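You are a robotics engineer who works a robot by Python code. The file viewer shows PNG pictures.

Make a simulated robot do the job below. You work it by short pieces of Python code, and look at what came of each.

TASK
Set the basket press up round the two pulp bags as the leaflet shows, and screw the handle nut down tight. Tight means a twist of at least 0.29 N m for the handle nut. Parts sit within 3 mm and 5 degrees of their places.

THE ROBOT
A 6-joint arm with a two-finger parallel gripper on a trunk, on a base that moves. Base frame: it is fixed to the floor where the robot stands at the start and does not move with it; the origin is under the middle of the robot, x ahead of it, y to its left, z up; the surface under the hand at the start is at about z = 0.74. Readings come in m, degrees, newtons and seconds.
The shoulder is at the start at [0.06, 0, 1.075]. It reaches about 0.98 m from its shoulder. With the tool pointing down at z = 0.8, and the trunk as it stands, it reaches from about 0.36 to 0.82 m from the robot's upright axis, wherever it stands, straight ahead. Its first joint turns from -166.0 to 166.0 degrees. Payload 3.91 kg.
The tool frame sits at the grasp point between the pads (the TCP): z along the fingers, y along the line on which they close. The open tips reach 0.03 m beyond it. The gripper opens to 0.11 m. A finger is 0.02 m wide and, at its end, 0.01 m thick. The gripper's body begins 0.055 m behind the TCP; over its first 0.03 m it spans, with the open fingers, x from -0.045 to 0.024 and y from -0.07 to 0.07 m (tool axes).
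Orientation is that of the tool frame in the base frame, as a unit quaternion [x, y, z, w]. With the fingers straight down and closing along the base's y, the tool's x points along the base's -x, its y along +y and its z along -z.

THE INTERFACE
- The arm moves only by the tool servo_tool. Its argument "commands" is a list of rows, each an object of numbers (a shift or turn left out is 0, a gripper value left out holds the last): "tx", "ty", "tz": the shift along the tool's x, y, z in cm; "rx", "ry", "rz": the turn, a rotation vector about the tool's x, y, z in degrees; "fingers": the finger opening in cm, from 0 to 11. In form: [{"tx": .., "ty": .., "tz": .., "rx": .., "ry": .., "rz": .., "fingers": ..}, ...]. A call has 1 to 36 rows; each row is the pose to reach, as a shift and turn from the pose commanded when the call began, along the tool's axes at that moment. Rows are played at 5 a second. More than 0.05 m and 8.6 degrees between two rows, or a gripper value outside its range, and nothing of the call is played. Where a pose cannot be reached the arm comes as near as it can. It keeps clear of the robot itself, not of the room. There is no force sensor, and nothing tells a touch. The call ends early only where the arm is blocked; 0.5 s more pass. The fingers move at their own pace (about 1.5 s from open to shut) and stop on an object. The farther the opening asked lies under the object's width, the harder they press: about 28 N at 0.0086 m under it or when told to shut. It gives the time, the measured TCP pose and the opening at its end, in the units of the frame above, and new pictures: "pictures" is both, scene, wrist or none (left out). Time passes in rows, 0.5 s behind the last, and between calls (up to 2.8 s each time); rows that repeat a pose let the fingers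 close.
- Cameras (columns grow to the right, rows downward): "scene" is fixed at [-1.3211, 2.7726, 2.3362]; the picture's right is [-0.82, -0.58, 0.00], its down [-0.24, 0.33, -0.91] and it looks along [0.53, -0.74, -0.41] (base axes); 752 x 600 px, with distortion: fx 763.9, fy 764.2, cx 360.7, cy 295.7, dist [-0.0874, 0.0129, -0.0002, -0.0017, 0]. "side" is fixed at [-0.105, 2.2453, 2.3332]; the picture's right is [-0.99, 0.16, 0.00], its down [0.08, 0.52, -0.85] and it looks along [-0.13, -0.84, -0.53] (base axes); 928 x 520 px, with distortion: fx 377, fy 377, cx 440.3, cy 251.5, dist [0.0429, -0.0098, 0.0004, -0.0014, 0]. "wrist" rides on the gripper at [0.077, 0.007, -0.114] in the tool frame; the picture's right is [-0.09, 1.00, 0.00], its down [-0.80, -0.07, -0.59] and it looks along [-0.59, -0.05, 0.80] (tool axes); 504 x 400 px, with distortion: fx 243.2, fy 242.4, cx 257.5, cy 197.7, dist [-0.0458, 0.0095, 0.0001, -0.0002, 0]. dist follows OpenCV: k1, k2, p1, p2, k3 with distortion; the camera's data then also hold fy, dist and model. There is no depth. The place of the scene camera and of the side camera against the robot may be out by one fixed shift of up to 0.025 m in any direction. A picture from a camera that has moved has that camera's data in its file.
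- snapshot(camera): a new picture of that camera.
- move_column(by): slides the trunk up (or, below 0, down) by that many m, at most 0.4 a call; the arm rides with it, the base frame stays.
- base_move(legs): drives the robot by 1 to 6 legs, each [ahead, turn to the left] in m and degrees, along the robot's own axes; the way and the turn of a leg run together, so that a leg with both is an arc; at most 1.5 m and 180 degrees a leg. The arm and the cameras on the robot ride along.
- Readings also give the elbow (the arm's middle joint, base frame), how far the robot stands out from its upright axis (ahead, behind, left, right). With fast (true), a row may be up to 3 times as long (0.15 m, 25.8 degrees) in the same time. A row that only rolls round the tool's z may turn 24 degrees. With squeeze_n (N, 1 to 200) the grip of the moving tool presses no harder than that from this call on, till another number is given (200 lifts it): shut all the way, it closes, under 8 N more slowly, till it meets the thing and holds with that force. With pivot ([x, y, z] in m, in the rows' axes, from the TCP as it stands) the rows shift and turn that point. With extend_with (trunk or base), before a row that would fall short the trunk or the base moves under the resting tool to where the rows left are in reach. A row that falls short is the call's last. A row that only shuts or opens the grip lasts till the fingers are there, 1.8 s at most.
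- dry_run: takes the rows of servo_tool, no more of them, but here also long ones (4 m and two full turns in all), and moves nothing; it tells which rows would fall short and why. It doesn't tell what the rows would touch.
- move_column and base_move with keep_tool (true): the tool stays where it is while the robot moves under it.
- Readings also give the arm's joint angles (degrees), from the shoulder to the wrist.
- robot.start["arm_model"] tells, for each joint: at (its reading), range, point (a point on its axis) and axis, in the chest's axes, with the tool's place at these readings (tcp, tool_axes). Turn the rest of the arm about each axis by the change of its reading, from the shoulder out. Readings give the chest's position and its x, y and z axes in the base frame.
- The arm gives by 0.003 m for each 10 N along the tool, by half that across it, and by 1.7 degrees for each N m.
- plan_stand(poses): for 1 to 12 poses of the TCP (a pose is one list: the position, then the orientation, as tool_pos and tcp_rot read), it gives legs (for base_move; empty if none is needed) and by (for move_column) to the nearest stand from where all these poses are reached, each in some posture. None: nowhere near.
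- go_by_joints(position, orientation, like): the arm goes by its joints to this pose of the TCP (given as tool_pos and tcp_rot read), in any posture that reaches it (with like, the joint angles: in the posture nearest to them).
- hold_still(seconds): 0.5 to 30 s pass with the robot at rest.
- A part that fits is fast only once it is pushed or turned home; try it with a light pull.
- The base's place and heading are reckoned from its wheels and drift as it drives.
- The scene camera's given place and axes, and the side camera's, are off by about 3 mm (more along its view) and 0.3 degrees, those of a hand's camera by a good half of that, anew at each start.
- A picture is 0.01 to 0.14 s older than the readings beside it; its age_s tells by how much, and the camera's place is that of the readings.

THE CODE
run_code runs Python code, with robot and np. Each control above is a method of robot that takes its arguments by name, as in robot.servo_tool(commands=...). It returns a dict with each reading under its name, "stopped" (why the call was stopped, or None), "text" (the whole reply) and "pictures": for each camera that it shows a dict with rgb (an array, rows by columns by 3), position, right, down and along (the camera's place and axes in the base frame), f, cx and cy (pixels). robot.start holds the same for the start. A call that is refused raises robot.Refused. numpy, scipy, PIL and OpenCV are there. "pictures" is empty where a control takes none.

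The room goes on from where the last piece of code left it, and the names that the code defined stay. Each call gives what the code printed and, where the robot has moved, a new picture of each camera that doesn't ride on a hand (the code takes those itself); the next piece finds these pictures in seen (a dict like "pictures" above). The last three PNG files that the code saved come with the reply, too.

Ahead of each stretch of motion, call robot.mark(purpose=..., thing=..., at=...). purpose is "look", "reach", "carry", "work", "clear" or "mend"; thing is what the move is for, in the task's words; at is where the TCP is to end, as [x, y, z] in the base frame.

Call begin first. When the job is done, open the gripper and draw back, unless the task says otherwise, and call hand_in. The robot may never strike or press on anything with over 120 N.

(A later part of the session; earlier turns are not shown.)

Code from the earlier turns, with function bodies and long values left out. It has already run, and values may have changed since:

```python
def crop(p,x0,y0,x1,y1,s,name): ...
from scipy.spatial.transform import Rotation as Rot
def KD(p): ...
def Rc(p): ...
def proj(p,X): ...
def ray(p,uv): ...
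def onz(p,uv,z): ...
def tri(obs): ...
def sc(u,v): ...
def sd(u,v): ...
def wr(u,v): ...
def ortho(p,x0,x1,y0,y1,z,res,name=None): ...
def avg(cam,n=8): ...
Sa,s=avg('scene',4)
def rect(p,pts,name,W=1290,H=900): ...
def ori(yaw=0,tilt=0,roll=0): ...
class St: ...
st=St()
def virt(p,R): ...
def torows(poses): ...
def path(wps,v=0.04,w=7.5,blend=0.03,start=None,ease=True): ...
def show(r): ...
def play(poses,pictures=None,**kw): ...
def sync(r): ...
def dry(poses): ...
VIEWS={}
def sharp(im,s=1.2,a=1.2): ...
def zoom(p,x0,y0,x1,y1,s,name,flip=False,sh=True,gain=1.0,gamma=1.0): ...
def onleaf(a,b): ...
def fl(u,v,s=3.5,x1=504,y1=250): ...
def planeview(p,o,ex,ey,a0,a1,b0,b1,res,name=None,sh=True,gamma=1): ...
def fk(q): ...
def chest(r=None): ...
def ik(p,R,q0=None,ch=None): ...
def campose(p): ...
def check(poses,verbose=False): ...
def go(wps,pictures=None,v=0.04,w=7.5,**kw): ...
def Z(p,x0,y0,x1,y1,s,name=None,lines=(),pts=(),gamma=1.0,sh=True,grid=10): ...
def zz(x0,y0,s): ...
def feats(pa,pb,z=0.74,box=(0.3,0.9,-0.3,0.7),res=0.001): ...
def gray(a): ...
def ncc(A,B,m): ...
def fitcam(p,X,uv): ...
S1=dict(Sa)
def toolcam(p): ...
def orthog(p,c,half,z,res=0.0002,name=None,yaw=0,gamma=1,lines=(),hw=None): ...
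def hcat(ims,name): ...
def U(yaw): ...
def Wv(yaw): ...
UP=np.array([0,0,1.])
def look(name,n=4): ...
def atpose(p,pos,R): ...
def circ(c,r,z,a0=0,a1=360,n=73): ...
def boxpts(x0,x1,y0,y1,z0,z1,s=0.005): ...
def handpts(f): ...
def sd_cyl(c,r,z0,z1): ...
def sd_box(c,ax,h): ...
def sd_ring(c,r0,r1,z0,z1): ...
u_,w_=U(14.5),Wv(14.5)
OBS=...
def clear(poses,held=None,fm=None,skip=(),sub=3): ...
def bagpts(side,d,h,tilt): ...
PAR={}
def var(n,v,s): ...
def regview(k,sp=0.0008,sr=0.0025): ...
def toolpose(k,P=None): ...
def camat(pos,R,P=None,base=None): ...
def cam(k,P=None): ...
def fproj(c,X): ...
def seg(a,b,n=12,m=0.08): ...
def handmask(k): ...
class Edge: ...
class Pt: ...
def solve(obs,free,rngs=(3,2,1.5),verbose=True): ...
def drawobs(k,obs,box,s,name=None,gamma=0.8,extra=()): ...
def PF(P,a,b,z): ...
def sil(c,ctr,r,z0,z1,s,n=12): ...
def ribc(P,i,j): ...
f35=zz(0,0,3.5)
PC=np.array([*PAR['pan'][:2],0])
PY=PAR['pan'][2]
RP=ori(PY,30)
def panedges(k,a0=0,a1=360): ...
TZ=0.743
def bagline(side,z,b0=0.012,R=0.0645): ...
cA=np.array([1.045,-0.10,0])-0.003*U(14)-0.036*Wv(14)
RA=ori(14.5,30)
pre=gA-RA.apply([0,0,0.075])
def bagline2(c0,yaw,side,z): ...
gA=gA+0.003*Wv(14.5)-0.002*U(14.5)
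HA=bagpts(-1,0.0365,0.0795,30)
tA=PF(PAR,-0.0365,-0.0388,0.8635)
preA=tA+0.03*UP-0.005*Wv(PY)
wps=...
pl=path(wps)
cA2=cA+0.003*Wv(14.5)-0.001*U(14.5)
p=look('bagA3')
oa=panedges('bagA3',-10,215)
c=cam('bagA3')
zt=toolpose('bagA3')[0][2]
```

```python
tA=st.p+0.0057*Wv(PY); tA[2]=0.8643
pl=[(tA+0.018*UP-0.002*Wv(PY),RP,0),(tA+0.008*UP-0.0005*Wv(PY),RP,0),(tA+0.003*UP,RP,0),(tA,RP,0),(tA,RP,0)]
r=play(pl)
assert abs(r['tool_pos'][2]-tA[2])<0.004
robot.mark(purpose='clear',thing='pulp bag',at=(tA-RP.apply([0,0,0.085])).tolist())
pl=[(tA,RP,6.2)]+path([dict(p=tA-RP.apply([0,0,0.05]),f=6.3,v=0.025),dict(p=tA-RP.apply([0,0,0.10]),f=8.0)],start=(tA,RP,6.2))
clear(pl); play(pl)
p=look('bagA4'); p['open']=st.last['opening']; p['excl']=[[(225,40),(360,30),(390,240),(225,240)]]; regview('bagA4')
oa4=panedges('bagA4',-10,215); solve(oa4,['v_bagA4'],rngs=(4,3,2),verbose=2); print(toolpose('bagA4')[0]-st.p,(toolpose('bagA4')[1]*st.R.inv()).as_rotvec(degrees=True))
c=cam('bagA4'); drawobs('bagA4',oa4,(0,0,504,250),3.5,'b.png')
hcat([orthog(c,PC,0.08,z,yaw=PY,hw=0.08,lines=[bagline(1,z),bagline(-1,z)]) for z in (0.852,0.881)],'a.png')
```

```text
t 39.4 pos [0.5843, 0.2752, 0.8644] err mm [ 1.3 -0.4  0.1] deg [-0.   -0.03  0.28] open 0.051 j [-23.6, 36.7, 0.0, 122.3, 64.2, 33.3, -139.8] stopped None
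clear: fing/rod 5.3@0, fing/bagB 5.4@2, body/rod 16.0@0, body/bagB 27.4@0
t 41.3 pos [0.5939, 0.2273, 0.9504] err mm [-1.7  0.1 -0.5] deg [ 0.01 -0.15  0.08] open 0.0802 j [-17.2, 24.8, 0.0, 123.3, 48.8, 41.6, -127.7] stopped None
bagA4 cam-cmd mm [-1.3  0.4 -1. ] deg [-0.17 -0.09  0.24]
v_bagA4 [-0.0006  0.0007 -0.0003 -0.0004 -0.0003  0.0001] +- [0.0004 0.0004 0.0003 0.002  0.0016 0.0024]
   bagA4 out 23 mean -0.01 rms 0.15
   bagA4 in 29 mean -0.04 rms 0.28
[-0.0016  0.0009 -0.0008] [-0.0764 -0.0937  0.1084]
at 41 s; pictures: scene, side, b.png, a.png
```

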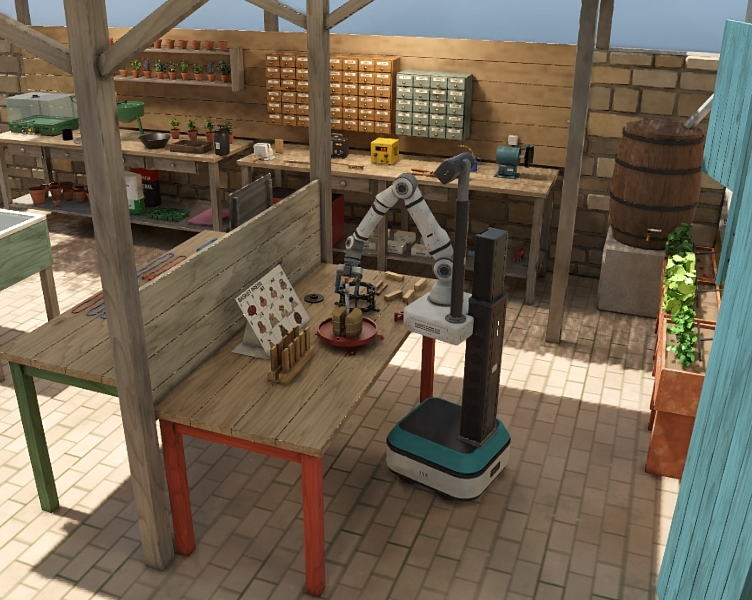

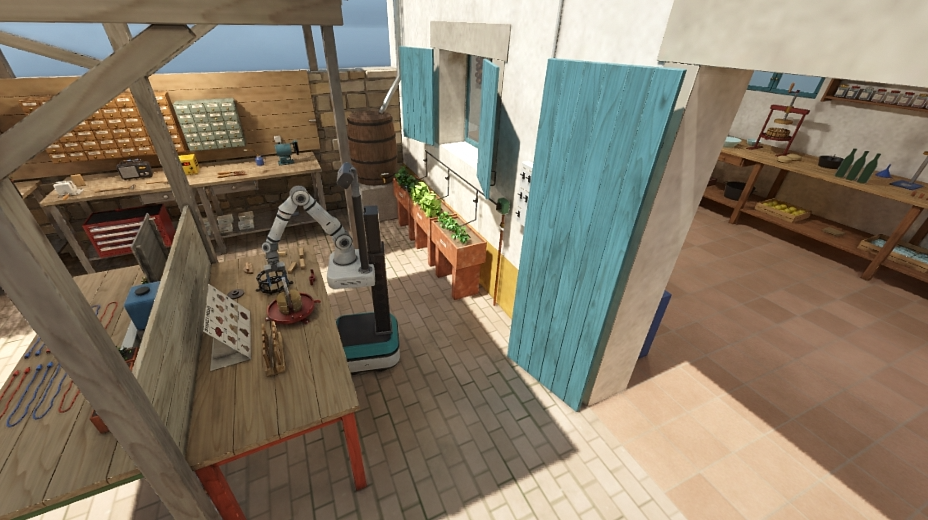

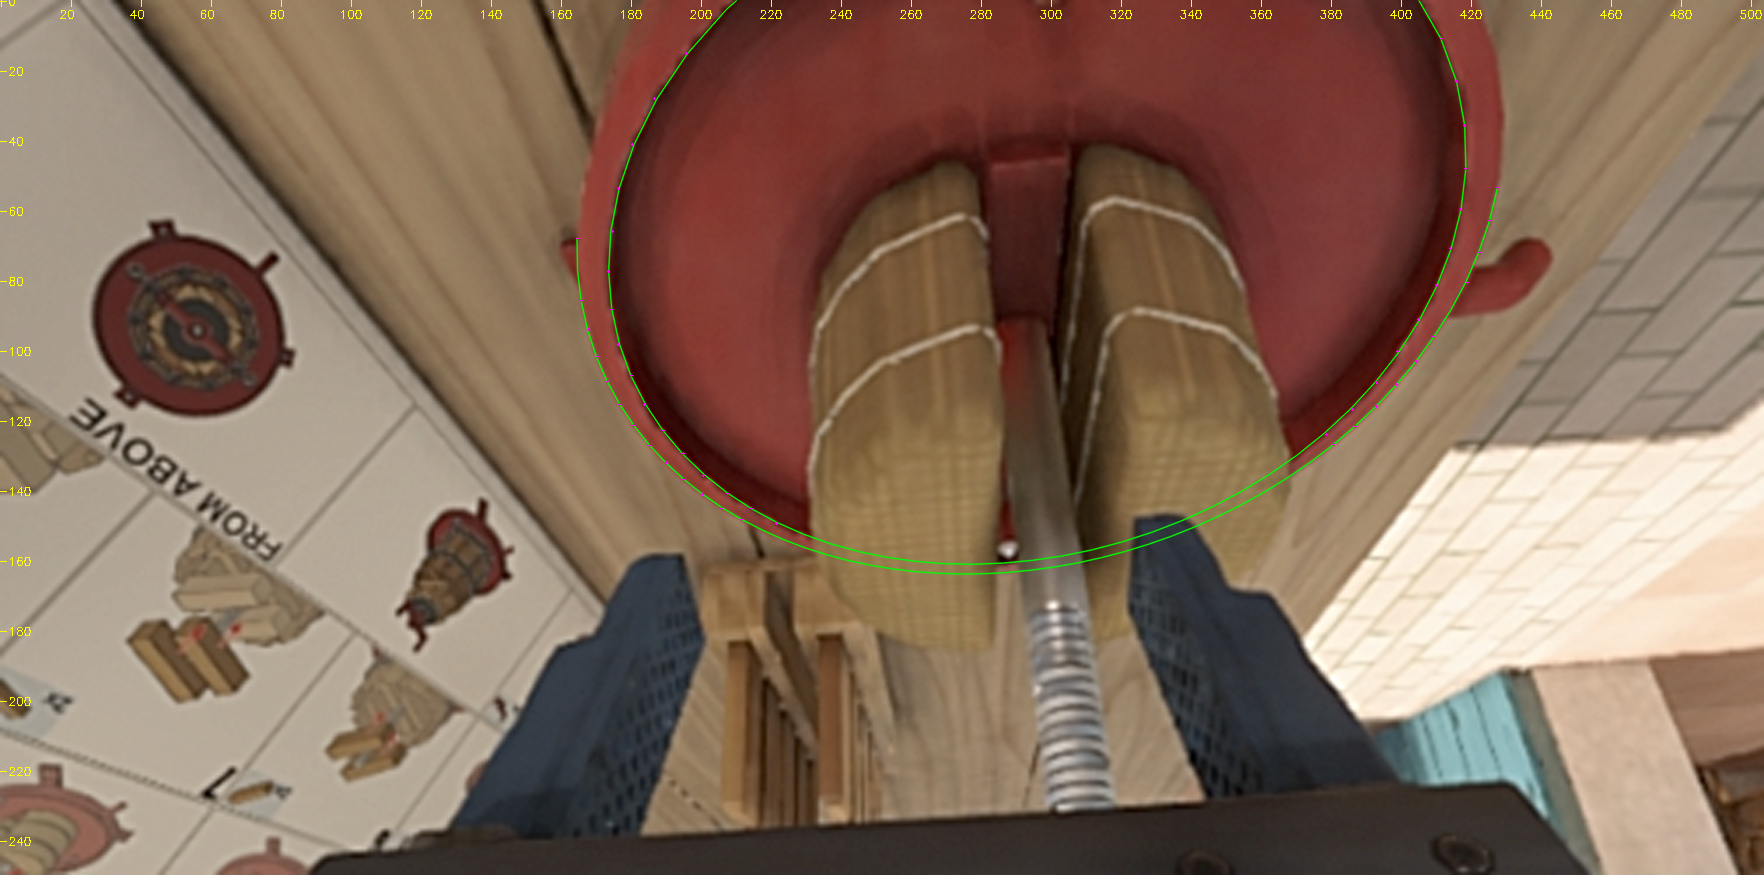

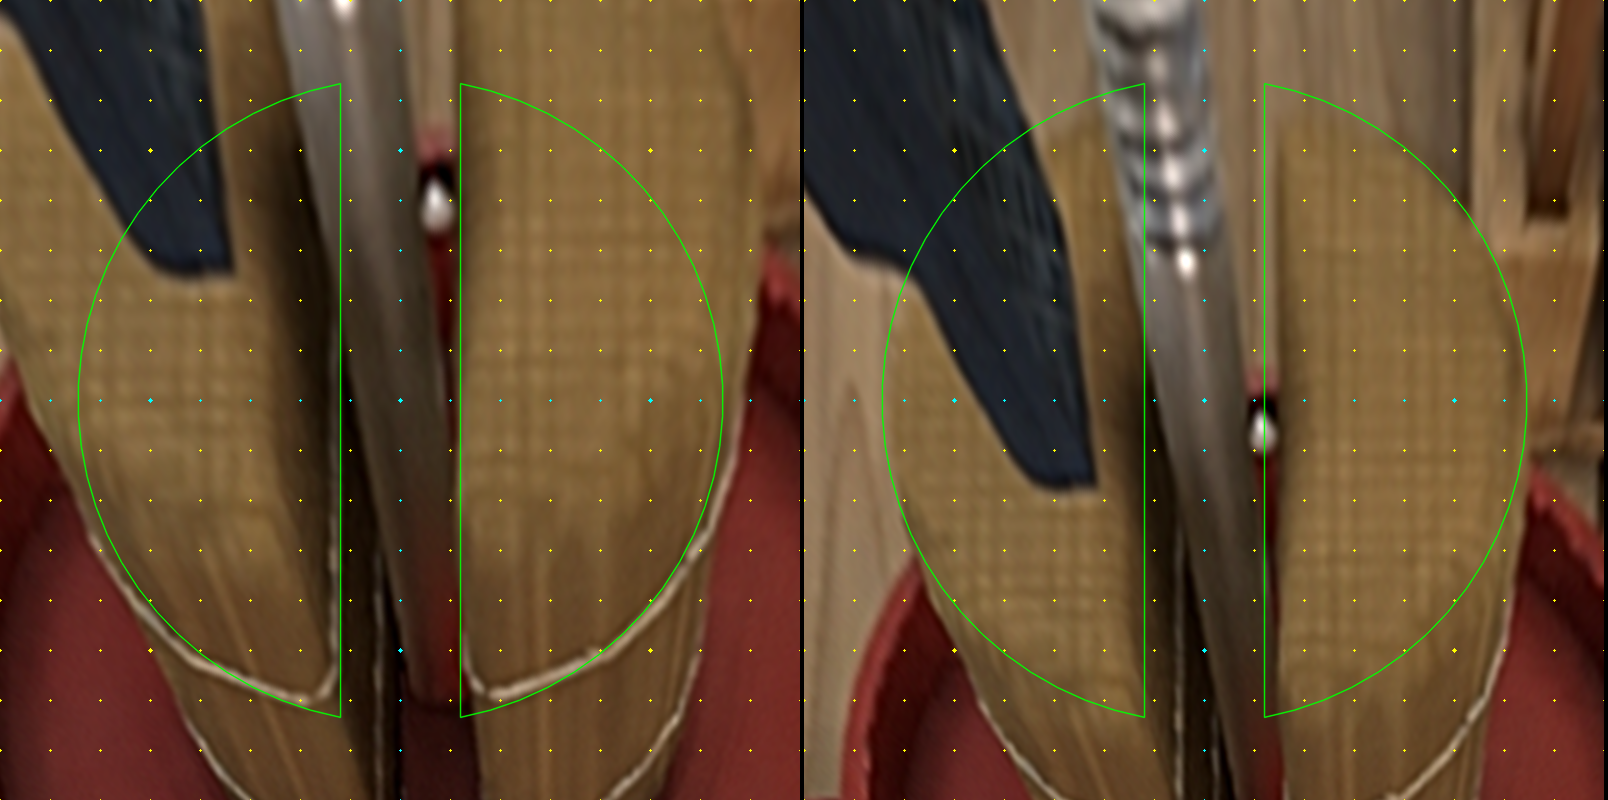

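```python
OBS['bagA']=sd_box(PF(PAR,0,-0.039,0.833),[U(PY),Wv(PY),UP],[0.061,0.0265,0.049])
S1['position']=Sa['position']+fitcam(Sa,[PF(PAR,0,0,1.018),PF(PAR,0,0,0.794),PF(PAR,-0.108,0,0.807),[0.9857,0.3028,0.743]][:3],np.array([sc(636,213),sc(638,447),sc(682,385)]))
c=cam('pan1'); Z(c,0,130,70,240,9,'a.png',gamma=.8)
hcat([orthog(v,(0.80,-0.25),0.25,0.755,yaw=14.5,hw=0.2,res=0.0006) for v in (S1,cam('pan1'))]+[orthog(cam('w0'),(0.80,-0.25),0.25,0.755,yaw=14.5,hw=0.18,res=0.0006)],'b.png')
```

```text
[ 0.0604 -0.0422 -0.0271] [ 0.   0.2 -0.  -0.  -0.  -0.2  0.3 -0.2 -0.1]
at 41 s; pictures: a.png, b.png
```

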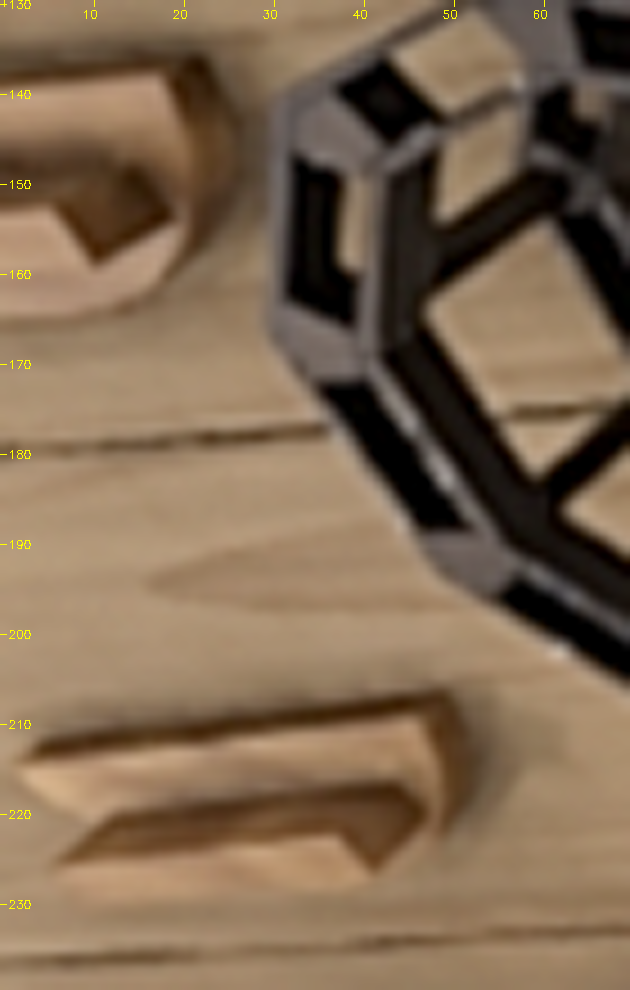

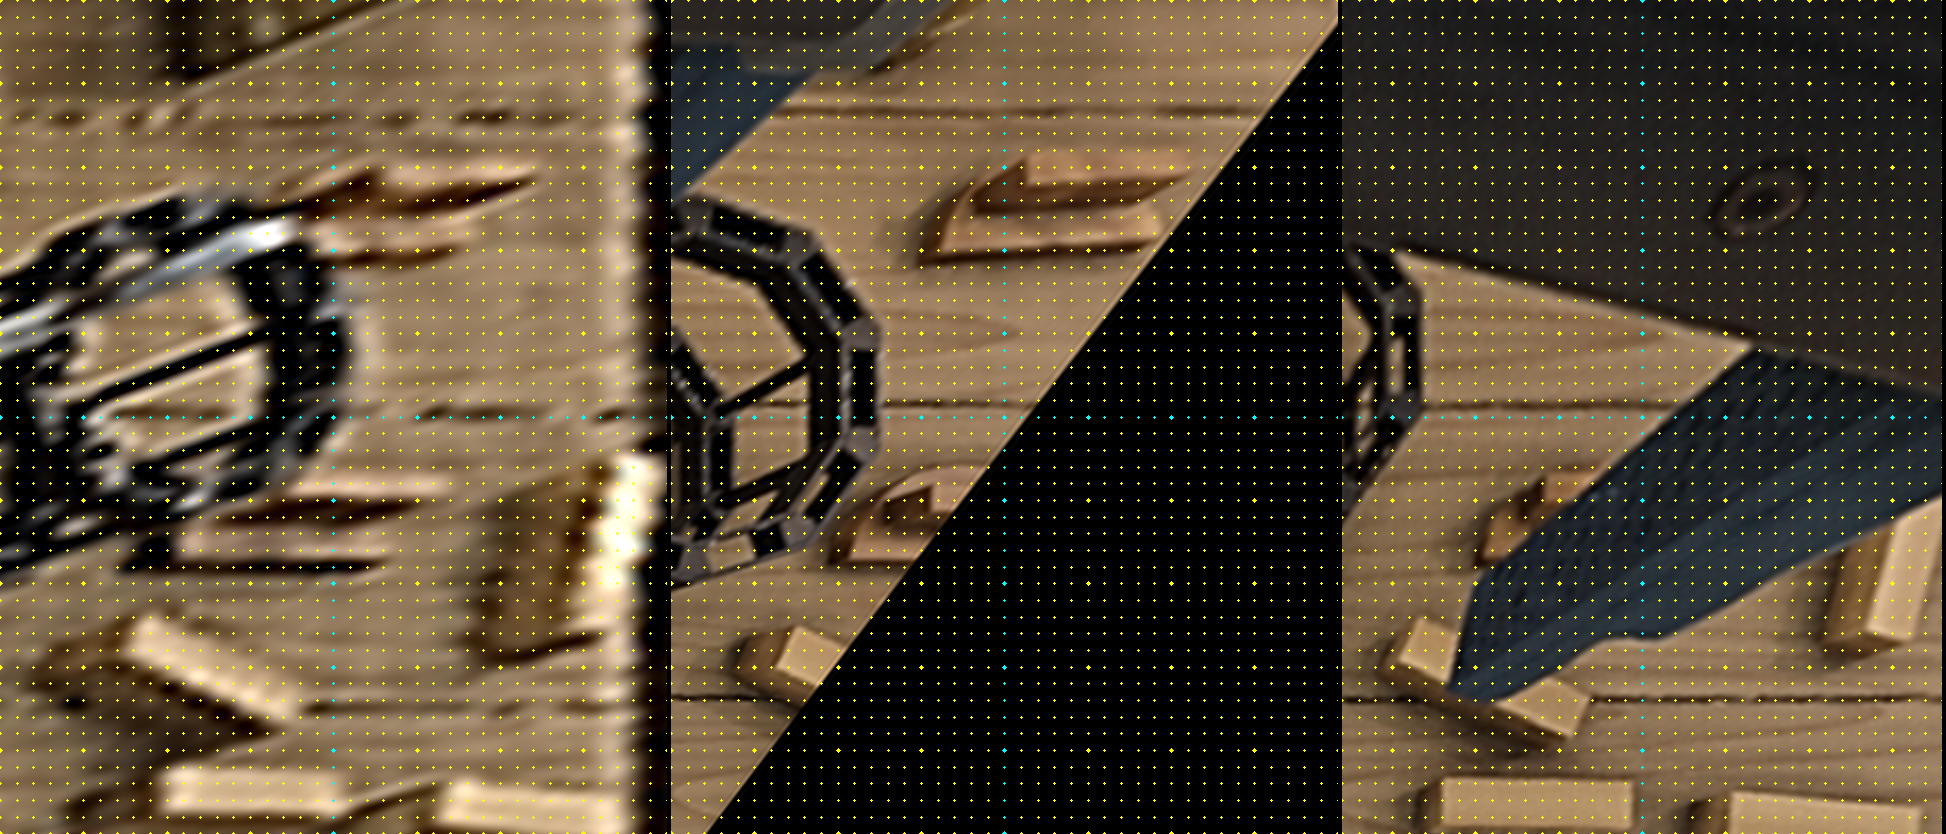

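```python
OBS['cage']=sd_cyl((0.695,0.0),0.095,TZ,0.84)
R2=ori(104.3,30); g2=np.array([0.735,-0.238,0.785])-0.028*U(104.3); pre=g2-R2.apply([0,0,0.085])
robot.mark(purpose='reach',thing='half board',at=g2.tolist())
wps=[dict(p=(0.66,0.03,0.96)),dict(p=(0.74,-0.23,0.925),R=R2),dict(p=pre,v=0.03)]
pl=path(wps); clear(pl); go(wps)
p=look('hb2a'); p['open']=st.last['opening']; regview('hb2a')
c=cam('hb2a'); Z(c,0,0,504,250,3.5,'b.png',grid=20,gamma=.8)
hcat([orthog(c,(0.735,-0.238),0.08,z,yaw=104.3,hw=0.05) for z in (0.743,0.755,0.777)],'a.png')
```

```text
clear: 
rows 17 margin 24.2 max joint step 7.1 end [  36.   64.    0.   62.   19.   79. -148.]
t 45.2 pos [0.753, -0.3071, 0.8599] err mm [ 0.6 -0.8  1.3] deg [-0.06 -0.33  0.08] open 0.0802 j [35.6, 63.3, 0.0, 62.1, 19.2, 78.7, -147.8] stopped None
hb2a cam-cmd mm [-0.2  0.5  0.5] deg [-0.17 -0.26  0.02]
at 45 s; pictures: scene, side, b.png, a.png
```

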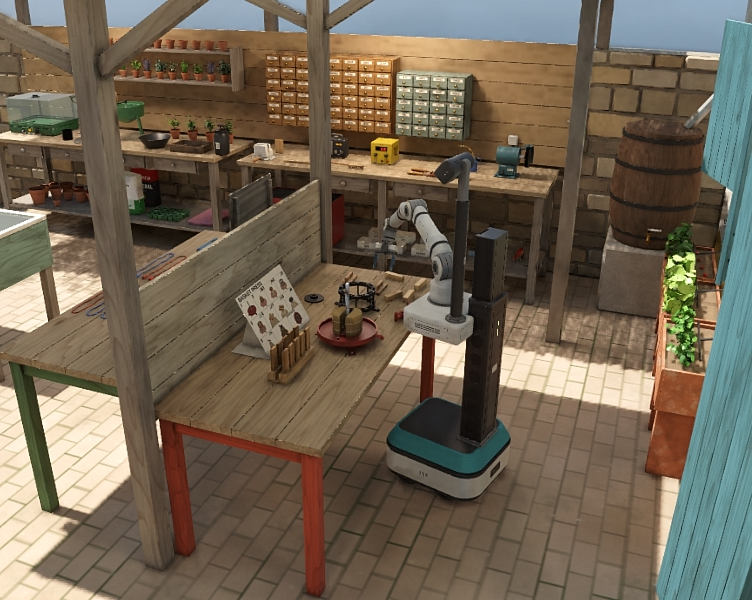

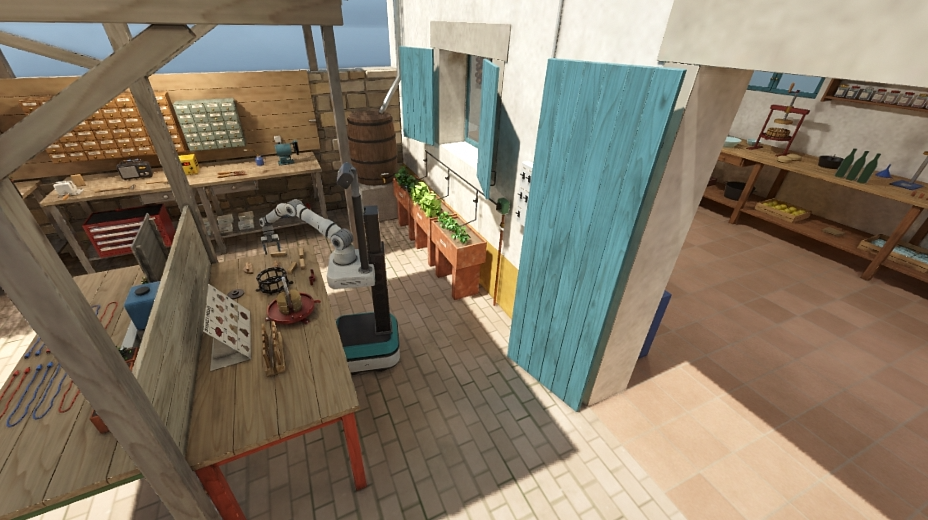

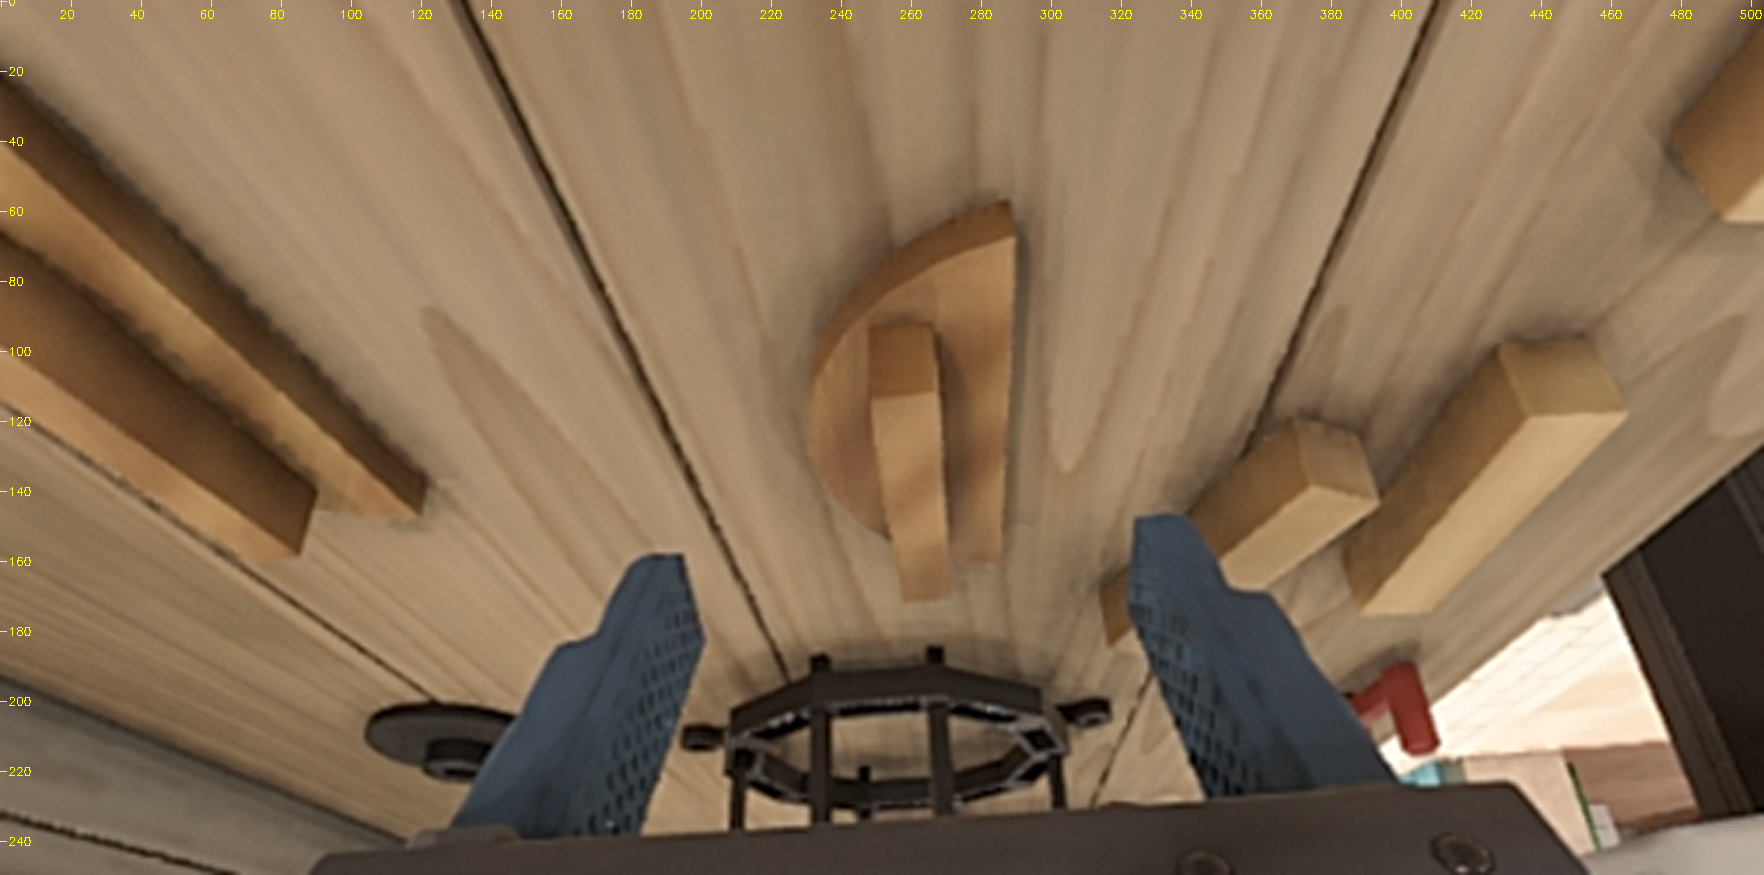

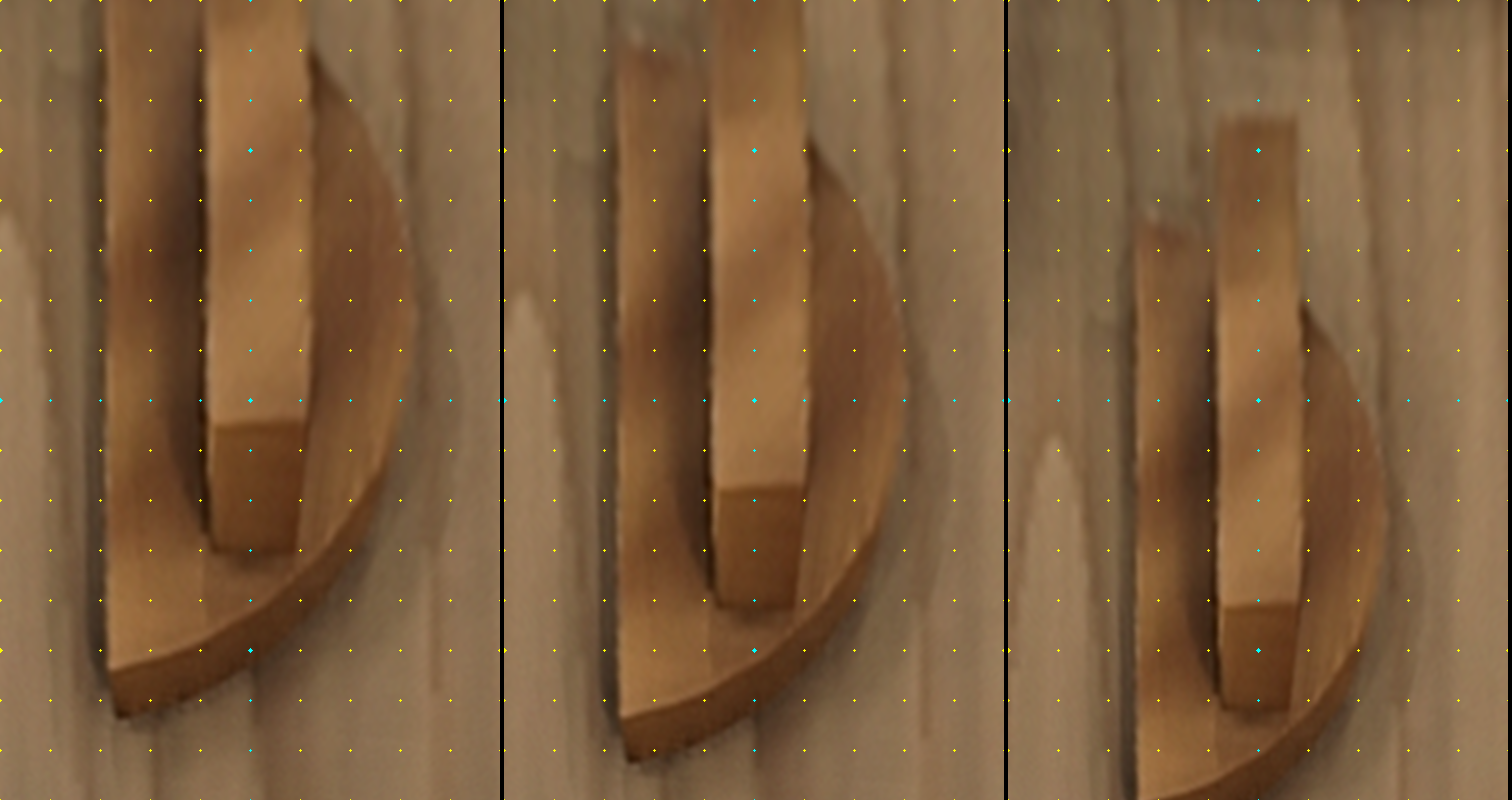

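```python
var('hb',[0.068,0.0103,0.012,0.038,0.008,0.048,0.035],[.002,.002,.001,.002,.001,.003,.002])  # R, flat offset, thickness, cleat offset, half width, half length, top
var('tz',[0.743],0.001)
def HP(P,n,a,b,z):
    """pose n: centre of the circle x,y, direction of the round side, bottom z; a along the chord (left of the round side)"""
    x,y,t,z0=P[n]; return np.array([x,y,z0])+b*U(t)+a*Wv(t)+z*UP
def hbchord(P): return np.sqrt(P['hb'][0]**2-P['hb'][1]**2)
def hbarc(P,n,z,t0=-1,t1=1,m=24):
    R,f=P['hb'][:2]; A=np.arccos(f/R); return np.array([HP(P,n,R*np.sin(t),R*np.cos(t),z) for t in np.linspace(t0*A,t1*A,m)])
def hbmodel(P,n):
    R,f,t,co,cw,cl,H=P['hb']; L=hbchord(P); A=hbarc(P,n,t)
    return [np.vstack([A,A[:1]]),np.array([HP(P,n,i*cl,co+j*cw,H) for i,j in((1,1),(1,-1),(-1,-1),(-1,1),(1,1))])]
c0=np.array([0.735,-0.238,0])+0.0035*U(104.3)+0.0373*Wv(104.3)
var('h2',[c0[0],c0[1],14.3,0.743],[.005,.005,3,0.0007])
def hbobs(k,n,near,arc=(-.97,.97),full=True):
    """near=-1: the end at -a faces the camera"""
    h=lambda P:P['hb']; o=[]
    o.append(Edge(k,lambda P,c:seg(HP(P,n,-hbchord(P),h(P)[1],h(P)[2]),HP(P,n,hbchord(P),h(P)[1],h(P)[2]),16),name='flat'))
    o.append(Edge(k,lambda P,c:hbarc(P,n,h(P)[2],*arc),name='arc',thr=2))
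    for j in(1,-1): o.append(Edge(k,lambda P,c,j=j:seg(HP(P,n,-h(P)[5],h(P)[3]+j*h(P)[4],h(P)[6]),HP(P,n,h(P)[5],h(P)[3]+j*h(P)[4],h(P)[6]),14),name='cleat',thr=2))
    for i in(1,-1): o.append(Edge(k,lambda P,c,i=i:seg(HP(P,n,i*h(P)[5],h(P)[3]-h(P)[4],h(P)[6]),HP(P,n,i*h(P)[5],h(P)[3]+h(P)[4],h(P)[6]),5,.2),name='end',thr=2))
    return o
oh=hbobs('hb2a','h2',-1,(-.97,.4))
oh.append(Edge('hb2a',lambda P,c:hbarc(P,'h2',0,-.97,-.45,8),name='foot',thr=2))
oh.append(Edge('hb2a',lambda P,c:seg(HP(P,'h2',-P['hb'][5],P['hb'][3]-P['hb'][4],P['hb'][2]),HP(P,'h2',-P['hb'][5],P['hb'][3]+P['hb'][4],P['hb'][2]),5,.2),name='cleatfoot',thr=2))
oh.append(Pt('hb2a',lambda P,c:np.array([HP(P,'h2',i*hbchord(P),P['hb'][1],P['hb'][2]) for i in(-1,1)]),[f35(1016,235),f35(1001,563)],0.4,'corners'))
solve(oh,['hb','h2','v_hb2a'],rngs=(3,2,1.5),verbose=2)
drawobs('hb2a',oh,(220,45,305,180),8,'a.png');
```

```text
hb [0.0676 0.0106 0.0125 0.0378 0.0081 0.0477 0.0377] +- [0.0006 0.0005 0.0003 0.0005 0.0001 0.0004 0.0004]
h2 [ 0.6977 -0.2447 14.4289  0.743 ] +- [0.0011 0.0014 0.1934 0.0007]
v_hb2a [ 0.      0.     -0.0001  0.0011  0.0002 -0.    ] +- [0.0008 0.0008 0.0008 0.0024 0.0024 0.0025]
   hb2a flat 16 mean -0.04 rms 0.22
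   hb2a arc 24 mean 0.03 rms 0.38
   hb2a cleat 14 mean 0.03 rms 0.34
   hb2a cleat 13 mean 0.01 rms 0.15
   hb2a end 5 mean -0.20 rms 0.22
   hb2a end 5 mean 0.21 rms 0.32
   hb2a foot 8 mean -0.07 rms 0.32
   hb2a cleatfoot 3 mean -0.56 rms 0.56
   hb2a corners 4 mean -0.20 rms 0.34
at 45 s; pictures: a.png
```

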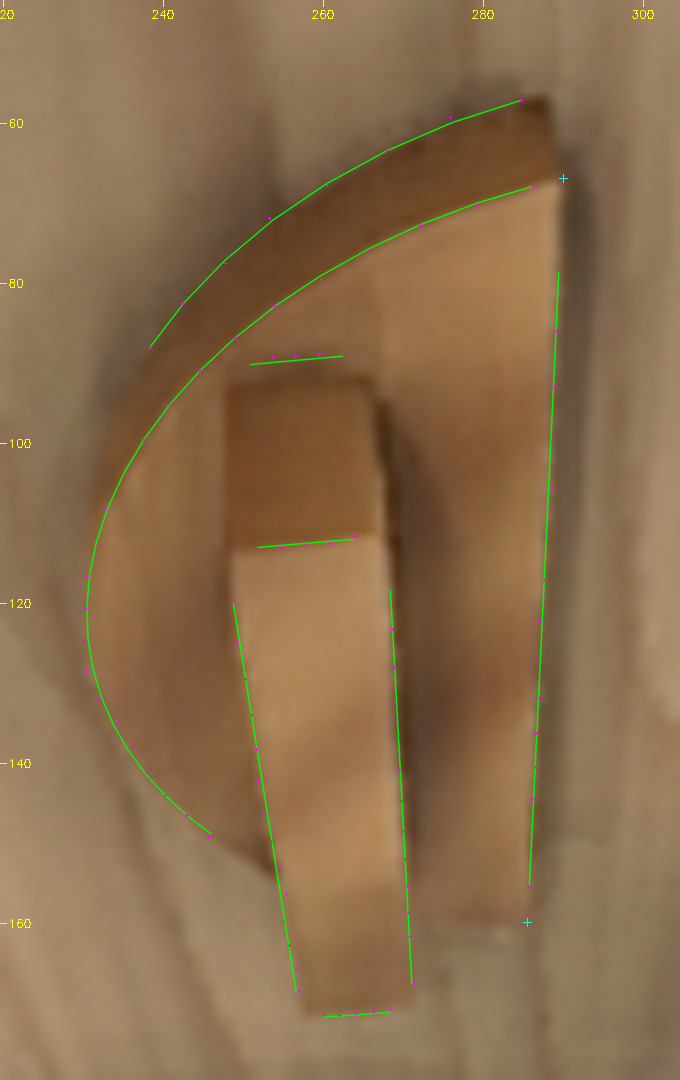

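```python
yaw2=PAR['h2'][2]+90; R2=ori(yaw2,30)
g2=HP(PAR,'h2',-0.027,0.0378,0); g2[2]=0.7835
pl=path([dict(p=g2-R2.apply([0,0,0.02]),R=R2,f=4.0,v=0.028),dict(p=g2,f=3.4,v=0.015)])+[(g2,R2,0.0)]
play(pl)
p=look('hb2b'); p['open']=st.last['opening']; regview('hb2b')
c=cam('hb2b'); Z(c,180,40,340,240,6,'a.png',gamma=.8,lines=hbmodel(PAR,'h2')+[hbarc(PAR,'h2',0)]);
```

```text
t 47.3 pos [0.7416, -0.2611, 0.7851] err mm [0.6 0.3 1.6] deg [-0.1  -0.02  0.03] open 0.0152 j [32.9, 65.9, 0.0, 70.4, 21.4, 68.0, -149.6] stopped None
hb2b cam-cmd mm [1.5 0.4 2.7] deg [-0.31 -0.09 -0.07]
at 47 s; pictures: scene, side, a.png
```

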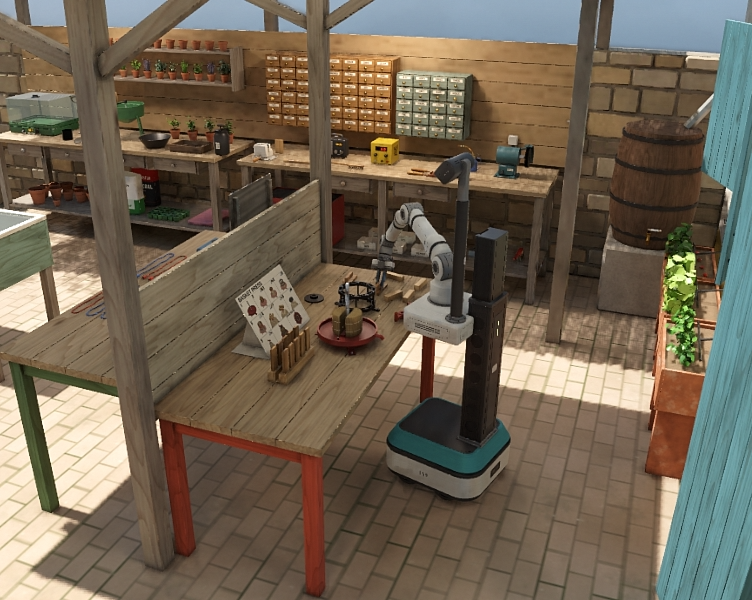

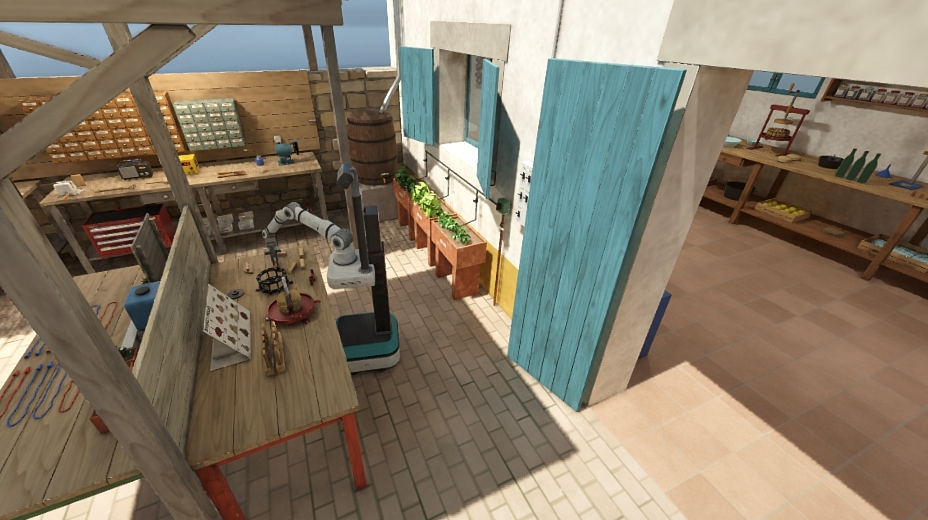

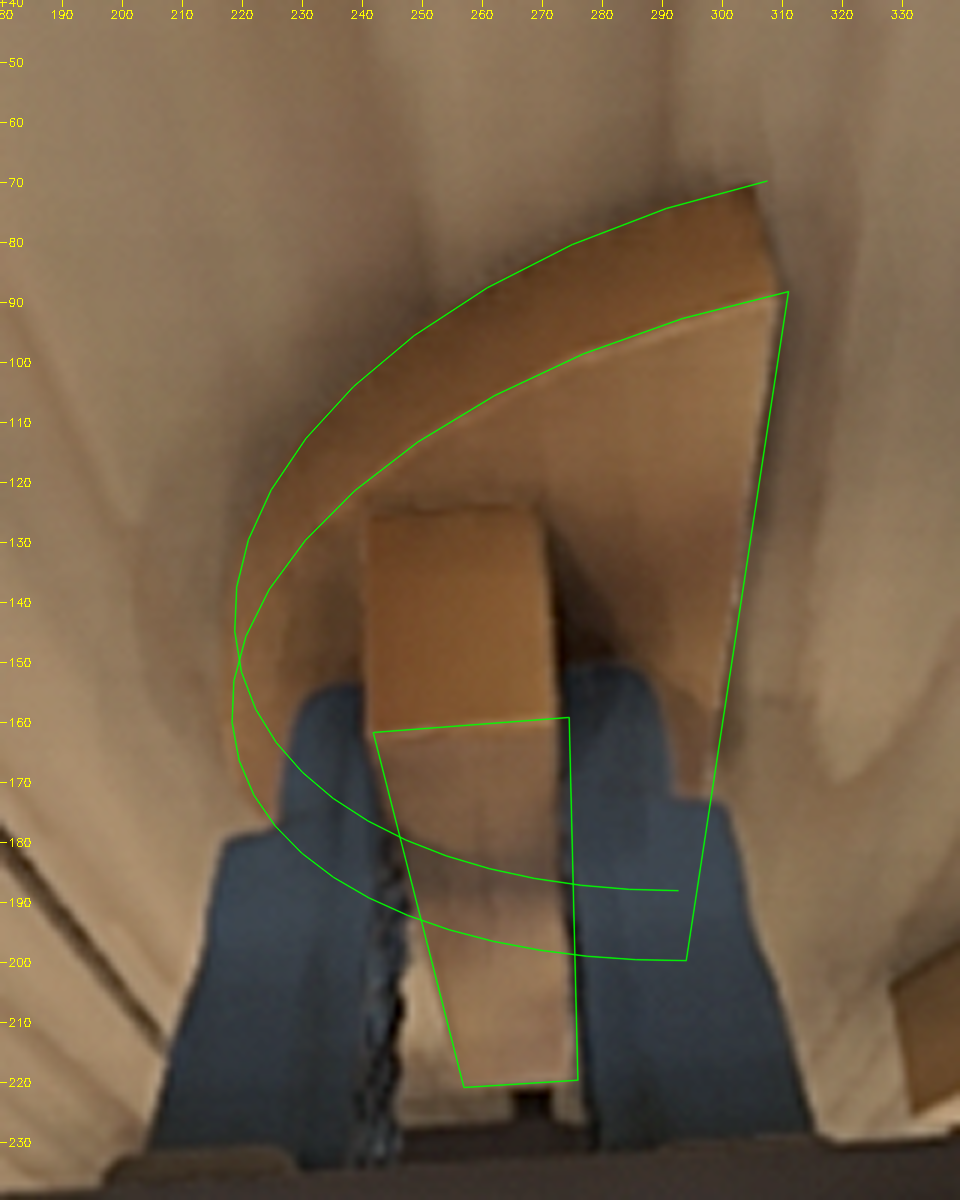

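```python
var('h2b',PAR['h2'],[.002,.002,2,0.0005])
def cleatfoot(P,n,i): return seg(HP(P,n,i*P['hb'][5],P['hb'][3]-P['hb'][4],P['hb'][2]),HP(P,n,i*P['hb'][5],P['hb'][3]+P['hb'][4],P['hb'][2]),5,.2)
g6=zz(180,40,6); g8=zz(220,45,8)
oh=[o for o in oh if o.name!='cleatfoot']
oh.append(Pt('hb2a',lambda P,c:HP(P,'h2',-P['hb'][5],P['hb'][3],P['hb'][2]),[g8(298,380)],0.7,'cf'))
ob=hbobs('hb2b','h2b',-1,(-.97,-.1))
for o in ob: o.usemask=False
ob[0].excl=[[(280,168),(330,168),(330,240),(280,240)]]; ob[1].excl=[[(225,150),(300,150),(300,240),(225,240)]]
ob=[o for o in ob if o.name!='cleat']
ob.append(Edge('hb2b',lambda P,c:hbarc(P,'h2b',0,-.97,-.45,8),name='foot',thr=2))
ob.append(Pt('hb2b',lambda P,c:np.array([HP(P,'h2b',-P['hb'][5],P['hb'][3],P['hb'][2]),HP(P,'h2b',-P['hb'][5],P['hb'][3],P['hb'][6]),HP(P,'h2b',-hbchord(P),P['hb'][1],P['hb'][2])]),[g6(455,510),g6(461,732),g6(779,297)],0.6,'cf'))
solve(oh+ob,['hb','h2','h2b','v_hb2a','v_hb2b'],rngs=(3,2,1.5),verbose=2)
drawobs('hb2b',ob,(200,60,320,235),6,'a.png',extra=hbmodel(PAR,'h2b'))
def inhand(k,pos,R): 
    p,Rt=toolpose(k); return Rt.inv().apply(np.array(pos)-p),Rt.inv()*R
def Rz(a): return Rot.from_euler('z',a,degrees=True)
def toolfor(ih,pos,R): 
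    Rt=R*ih[1].inv(); return np.array(pos)-Rt.apply(ih[0]),Rt
x,y,t,z=PAR['h2b']; IH=inhand('hb2b',[x,y,z],Rz(t)); print(IH[0],toolpose('hb2b')[0]-st.p)
BT=0.882
t2,R2p=toolfor(IH,PC+BT*UP,Rz(PY-90)); print(t2,(R2p*RP.inv()).as_rotvec(degrees=True))
def hbpts(ih):
    P=dict(PAR); P['o']=np.array([0,0,0,0.]); X=np.vstack([hbarc(P,'o',z) for z in(0,.012)]+[seg(HP(P,'o',-.067,.0105,z),HP(P,'o',.067,.0105,z),30,0) for z in(0,.012)]+[seg(HP(P,'o',-.048,b,.037),HP(P,'o',.048,b,.037),20,0) for b in(.03,.046)])
    return ih[1].apply(X)+ih[0]
HH=hbpts(IH)
pre2=t2+0.015*UP-0.005*Wv(PY)
wps=[dict(p=st.p+0.03*UP,v=0.025),dict(p=(0.735,-0.22,0.90)),dict(p=(0.69,-0.03,0.96),R=R2p),dict(p=pre2-0.07*U(PY)-0.012*Wv(PY)+0.018*UP),dict(p=pre2,v=0.028)]
pl=path(wps); check(pl); clear(pl,HH,fm=1.6); dry(pl)
```

```text
hb [0.0685 0.0114 0.0128 0.0385 0.0082 0.0479 0.0372] +- [0.0005 0.0004 0.0002 0.0004 0.0001 0.0003 0.0003]
h2 [ 0.6968 -0.2441 14.5154  0.743 ] +- [0.001  0.0012 0.1911 0.0006]
h2b [ 0.6977 -0.2444 14.2275  0.7432] +- [0.0009 0.001  0.2688 0.0004]
v_hb2a [ 0.      0.     -0.      0.0025  0.     -0.    ] +- [0.0008 0.0008 0.0007 0.0023 0.0023 0.0025]
v_hb2b [-0.     -0.0001 -0.0003 -0.0038 -0.0007  0.    ] +- [0.0007 0.0007 0.0006 0.0021 0.0024 0.0025]
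   hb2a flat 16 mean -0.03 rms 0.25
   hb2a arc 23 mean 0.03 rms 0.38
   hb2a cleat 14 mean -0.00 rms 0.32
   hb2a cleat 13 mean -0.02 rms 0.15
   hb2a end 5 mean -0.02 rms 0.10
   hb2a end 5 mean 0.26 rms 0.35
   hb2a foot 8 mean -0.01 rms 0.31
   hb2a corners 4 mean -0.03 rms 0.18
   hb2a cf 2 mean -0.99 rms 1.24
   hb2b flat 8 mean -0.12 rms 0.46
   hb2b arc 19 mean 0.06 rms 0.53
   hb2b end 5 mean 0.28 rms 0.35
   hb2b end 5 mean -0.40 rms 0.43
   hb2b foot 8 mean 0.04 rms 0.40
   hb2b cf 6 mean -0.85 rms 1.27
[-0.0032  0.0384  0.0495] [0.0007 0.0002 0.0011]
[0.581  0.2848 0.9234] [-0.3539 -0.078   0.1916]
rows 19 margin 22.6 max joint step 6.0 end [ -25.   28.    0.  121.   52.   38. -123.]
clear: held/table 3.0@0, body/rod 6.4@18, held/rod 6.7@18, held/bagA 15.0@18, fing/table 16.3@0, fing/rod 17.9@18, fing/bagA 28.0@18, held/cage 30.2@4, held/bagB 31.8@18
every row is in reach
at 47 s; pictures: scene, side, a.png
```

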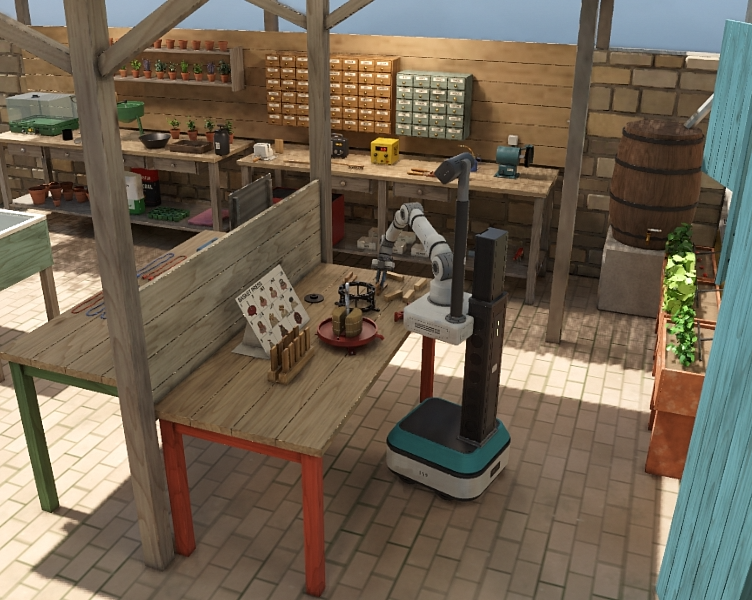

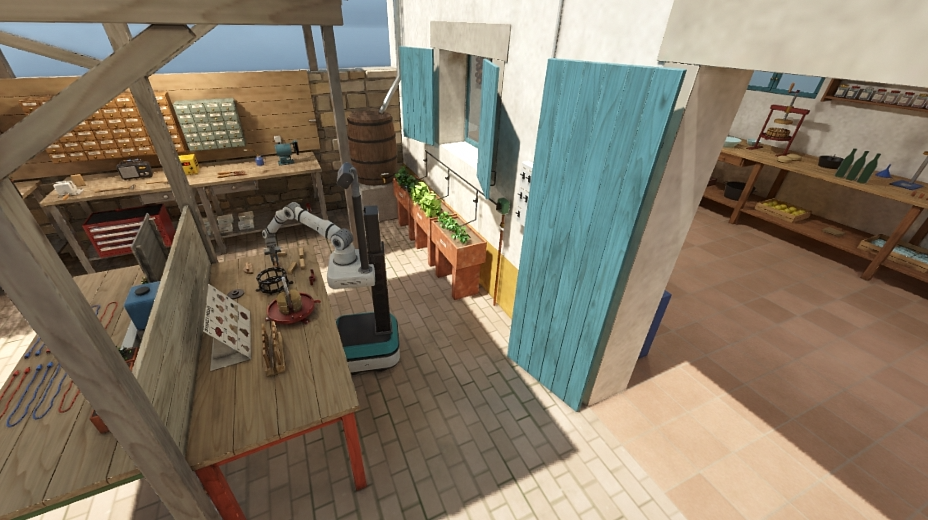

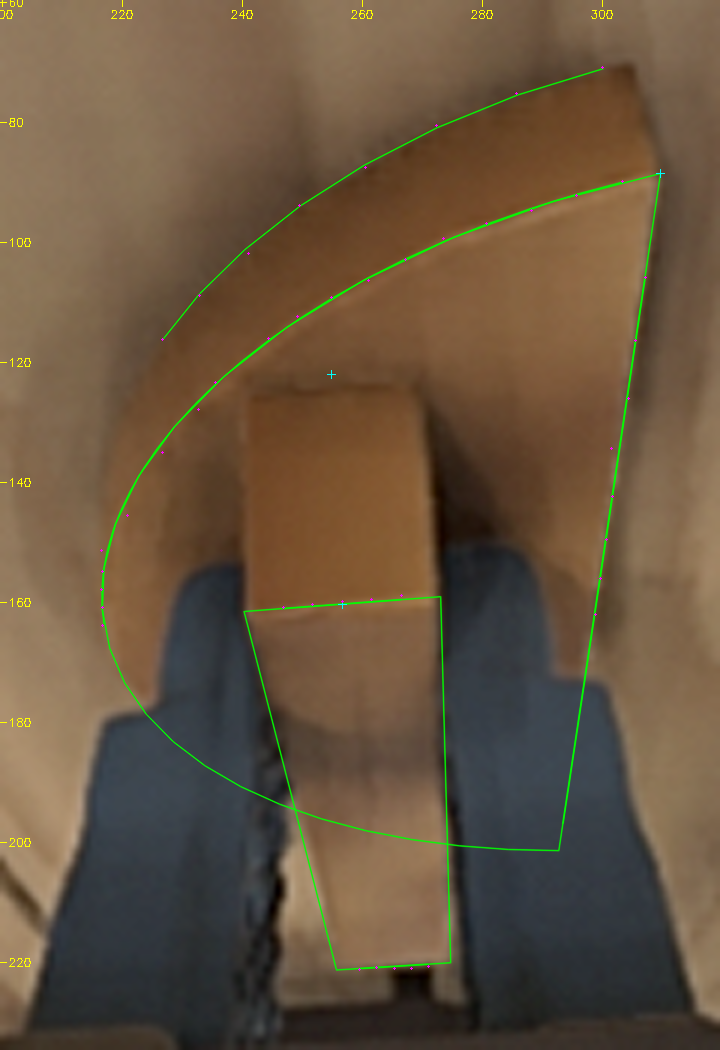

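```python
robot.mark(purpose='carry',thing='half board',at=t2.tolist())
play(pl)
def panfit(k,excl,a0=-10,a1=215,extra=()):
    p=VIEWS[k]; p['open']=st.last['opening']; p['excl']=excl; p.pop('mask',None); regview(k)
    o=panedges(k,a0,a1)+list(extra); solve(o,['v_'+k],rngs=(4,3,2),verbose=2)
    print('true-cmd',((toolpose(k)[0]-st.p)*1000).round(1),(toolpose(k)[1]*st.R.inv()).as_rotvec(degrees=True).round(2)); return o
p=look('hb2c'); o=panfit('hb2c',[[(210,20),(400,10),(430,240),(210,240)]])
def heldpose(k,ih):
    p,R=toolpose(k); return p+R.apply(ih[0]),R*ih[1]
pos,R=heldpose('hb2c',IH); print('board centre - pan',(pos-PC)@U(PY),(pos-PC)@Wv(PY),pos[2],R.as_euler('xyz',degrees=True))
P=dict(PAR); P['o']=np.r_[pos[:2],R.as_euler('xyz',degrees=True)[2],pos[2]]
drawobs('hb2c',o,(0,0,504,250),3.5,'b.png',extra=hbmodel(P,'o')+[hbarc(P,'o',0)]);
```

```text
t 51.5 pos [0.5864, 0.286, 0.9361] err mm [ 0.6 -0.  -2.3] deg [ 0.04 -0.17  0.12] open 0.0152 j [-24.9, 27.6, 0.0, 121.2, 52.5, 37.7, -124.1] stopped None
hb2c cam-cmd mm [-0.1 -0.4 -1.9] deg [-0.17 -0.26  0.06]
v_hb2c [-0.0003  0.0003  0.      0.0006  0.     -0.    ] +- [0.0004 0.0005 0.0002 0.0021 0.0019 0.0025]
   hb2c out 23 mean 0.04 rms 0.20
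   hb2c in 17 mean -0.12 rms 0.46
true-cmd [-0.2  0.2 -1.4] [-0.01 -0.14  0.06]
board centre - pan 0.00012633144596850315 -0.004964568313160077 0.8954894108832002 [-0.0444 -0.1375 14.6575]
at 52 s; pictures: scene, side, b.png
```

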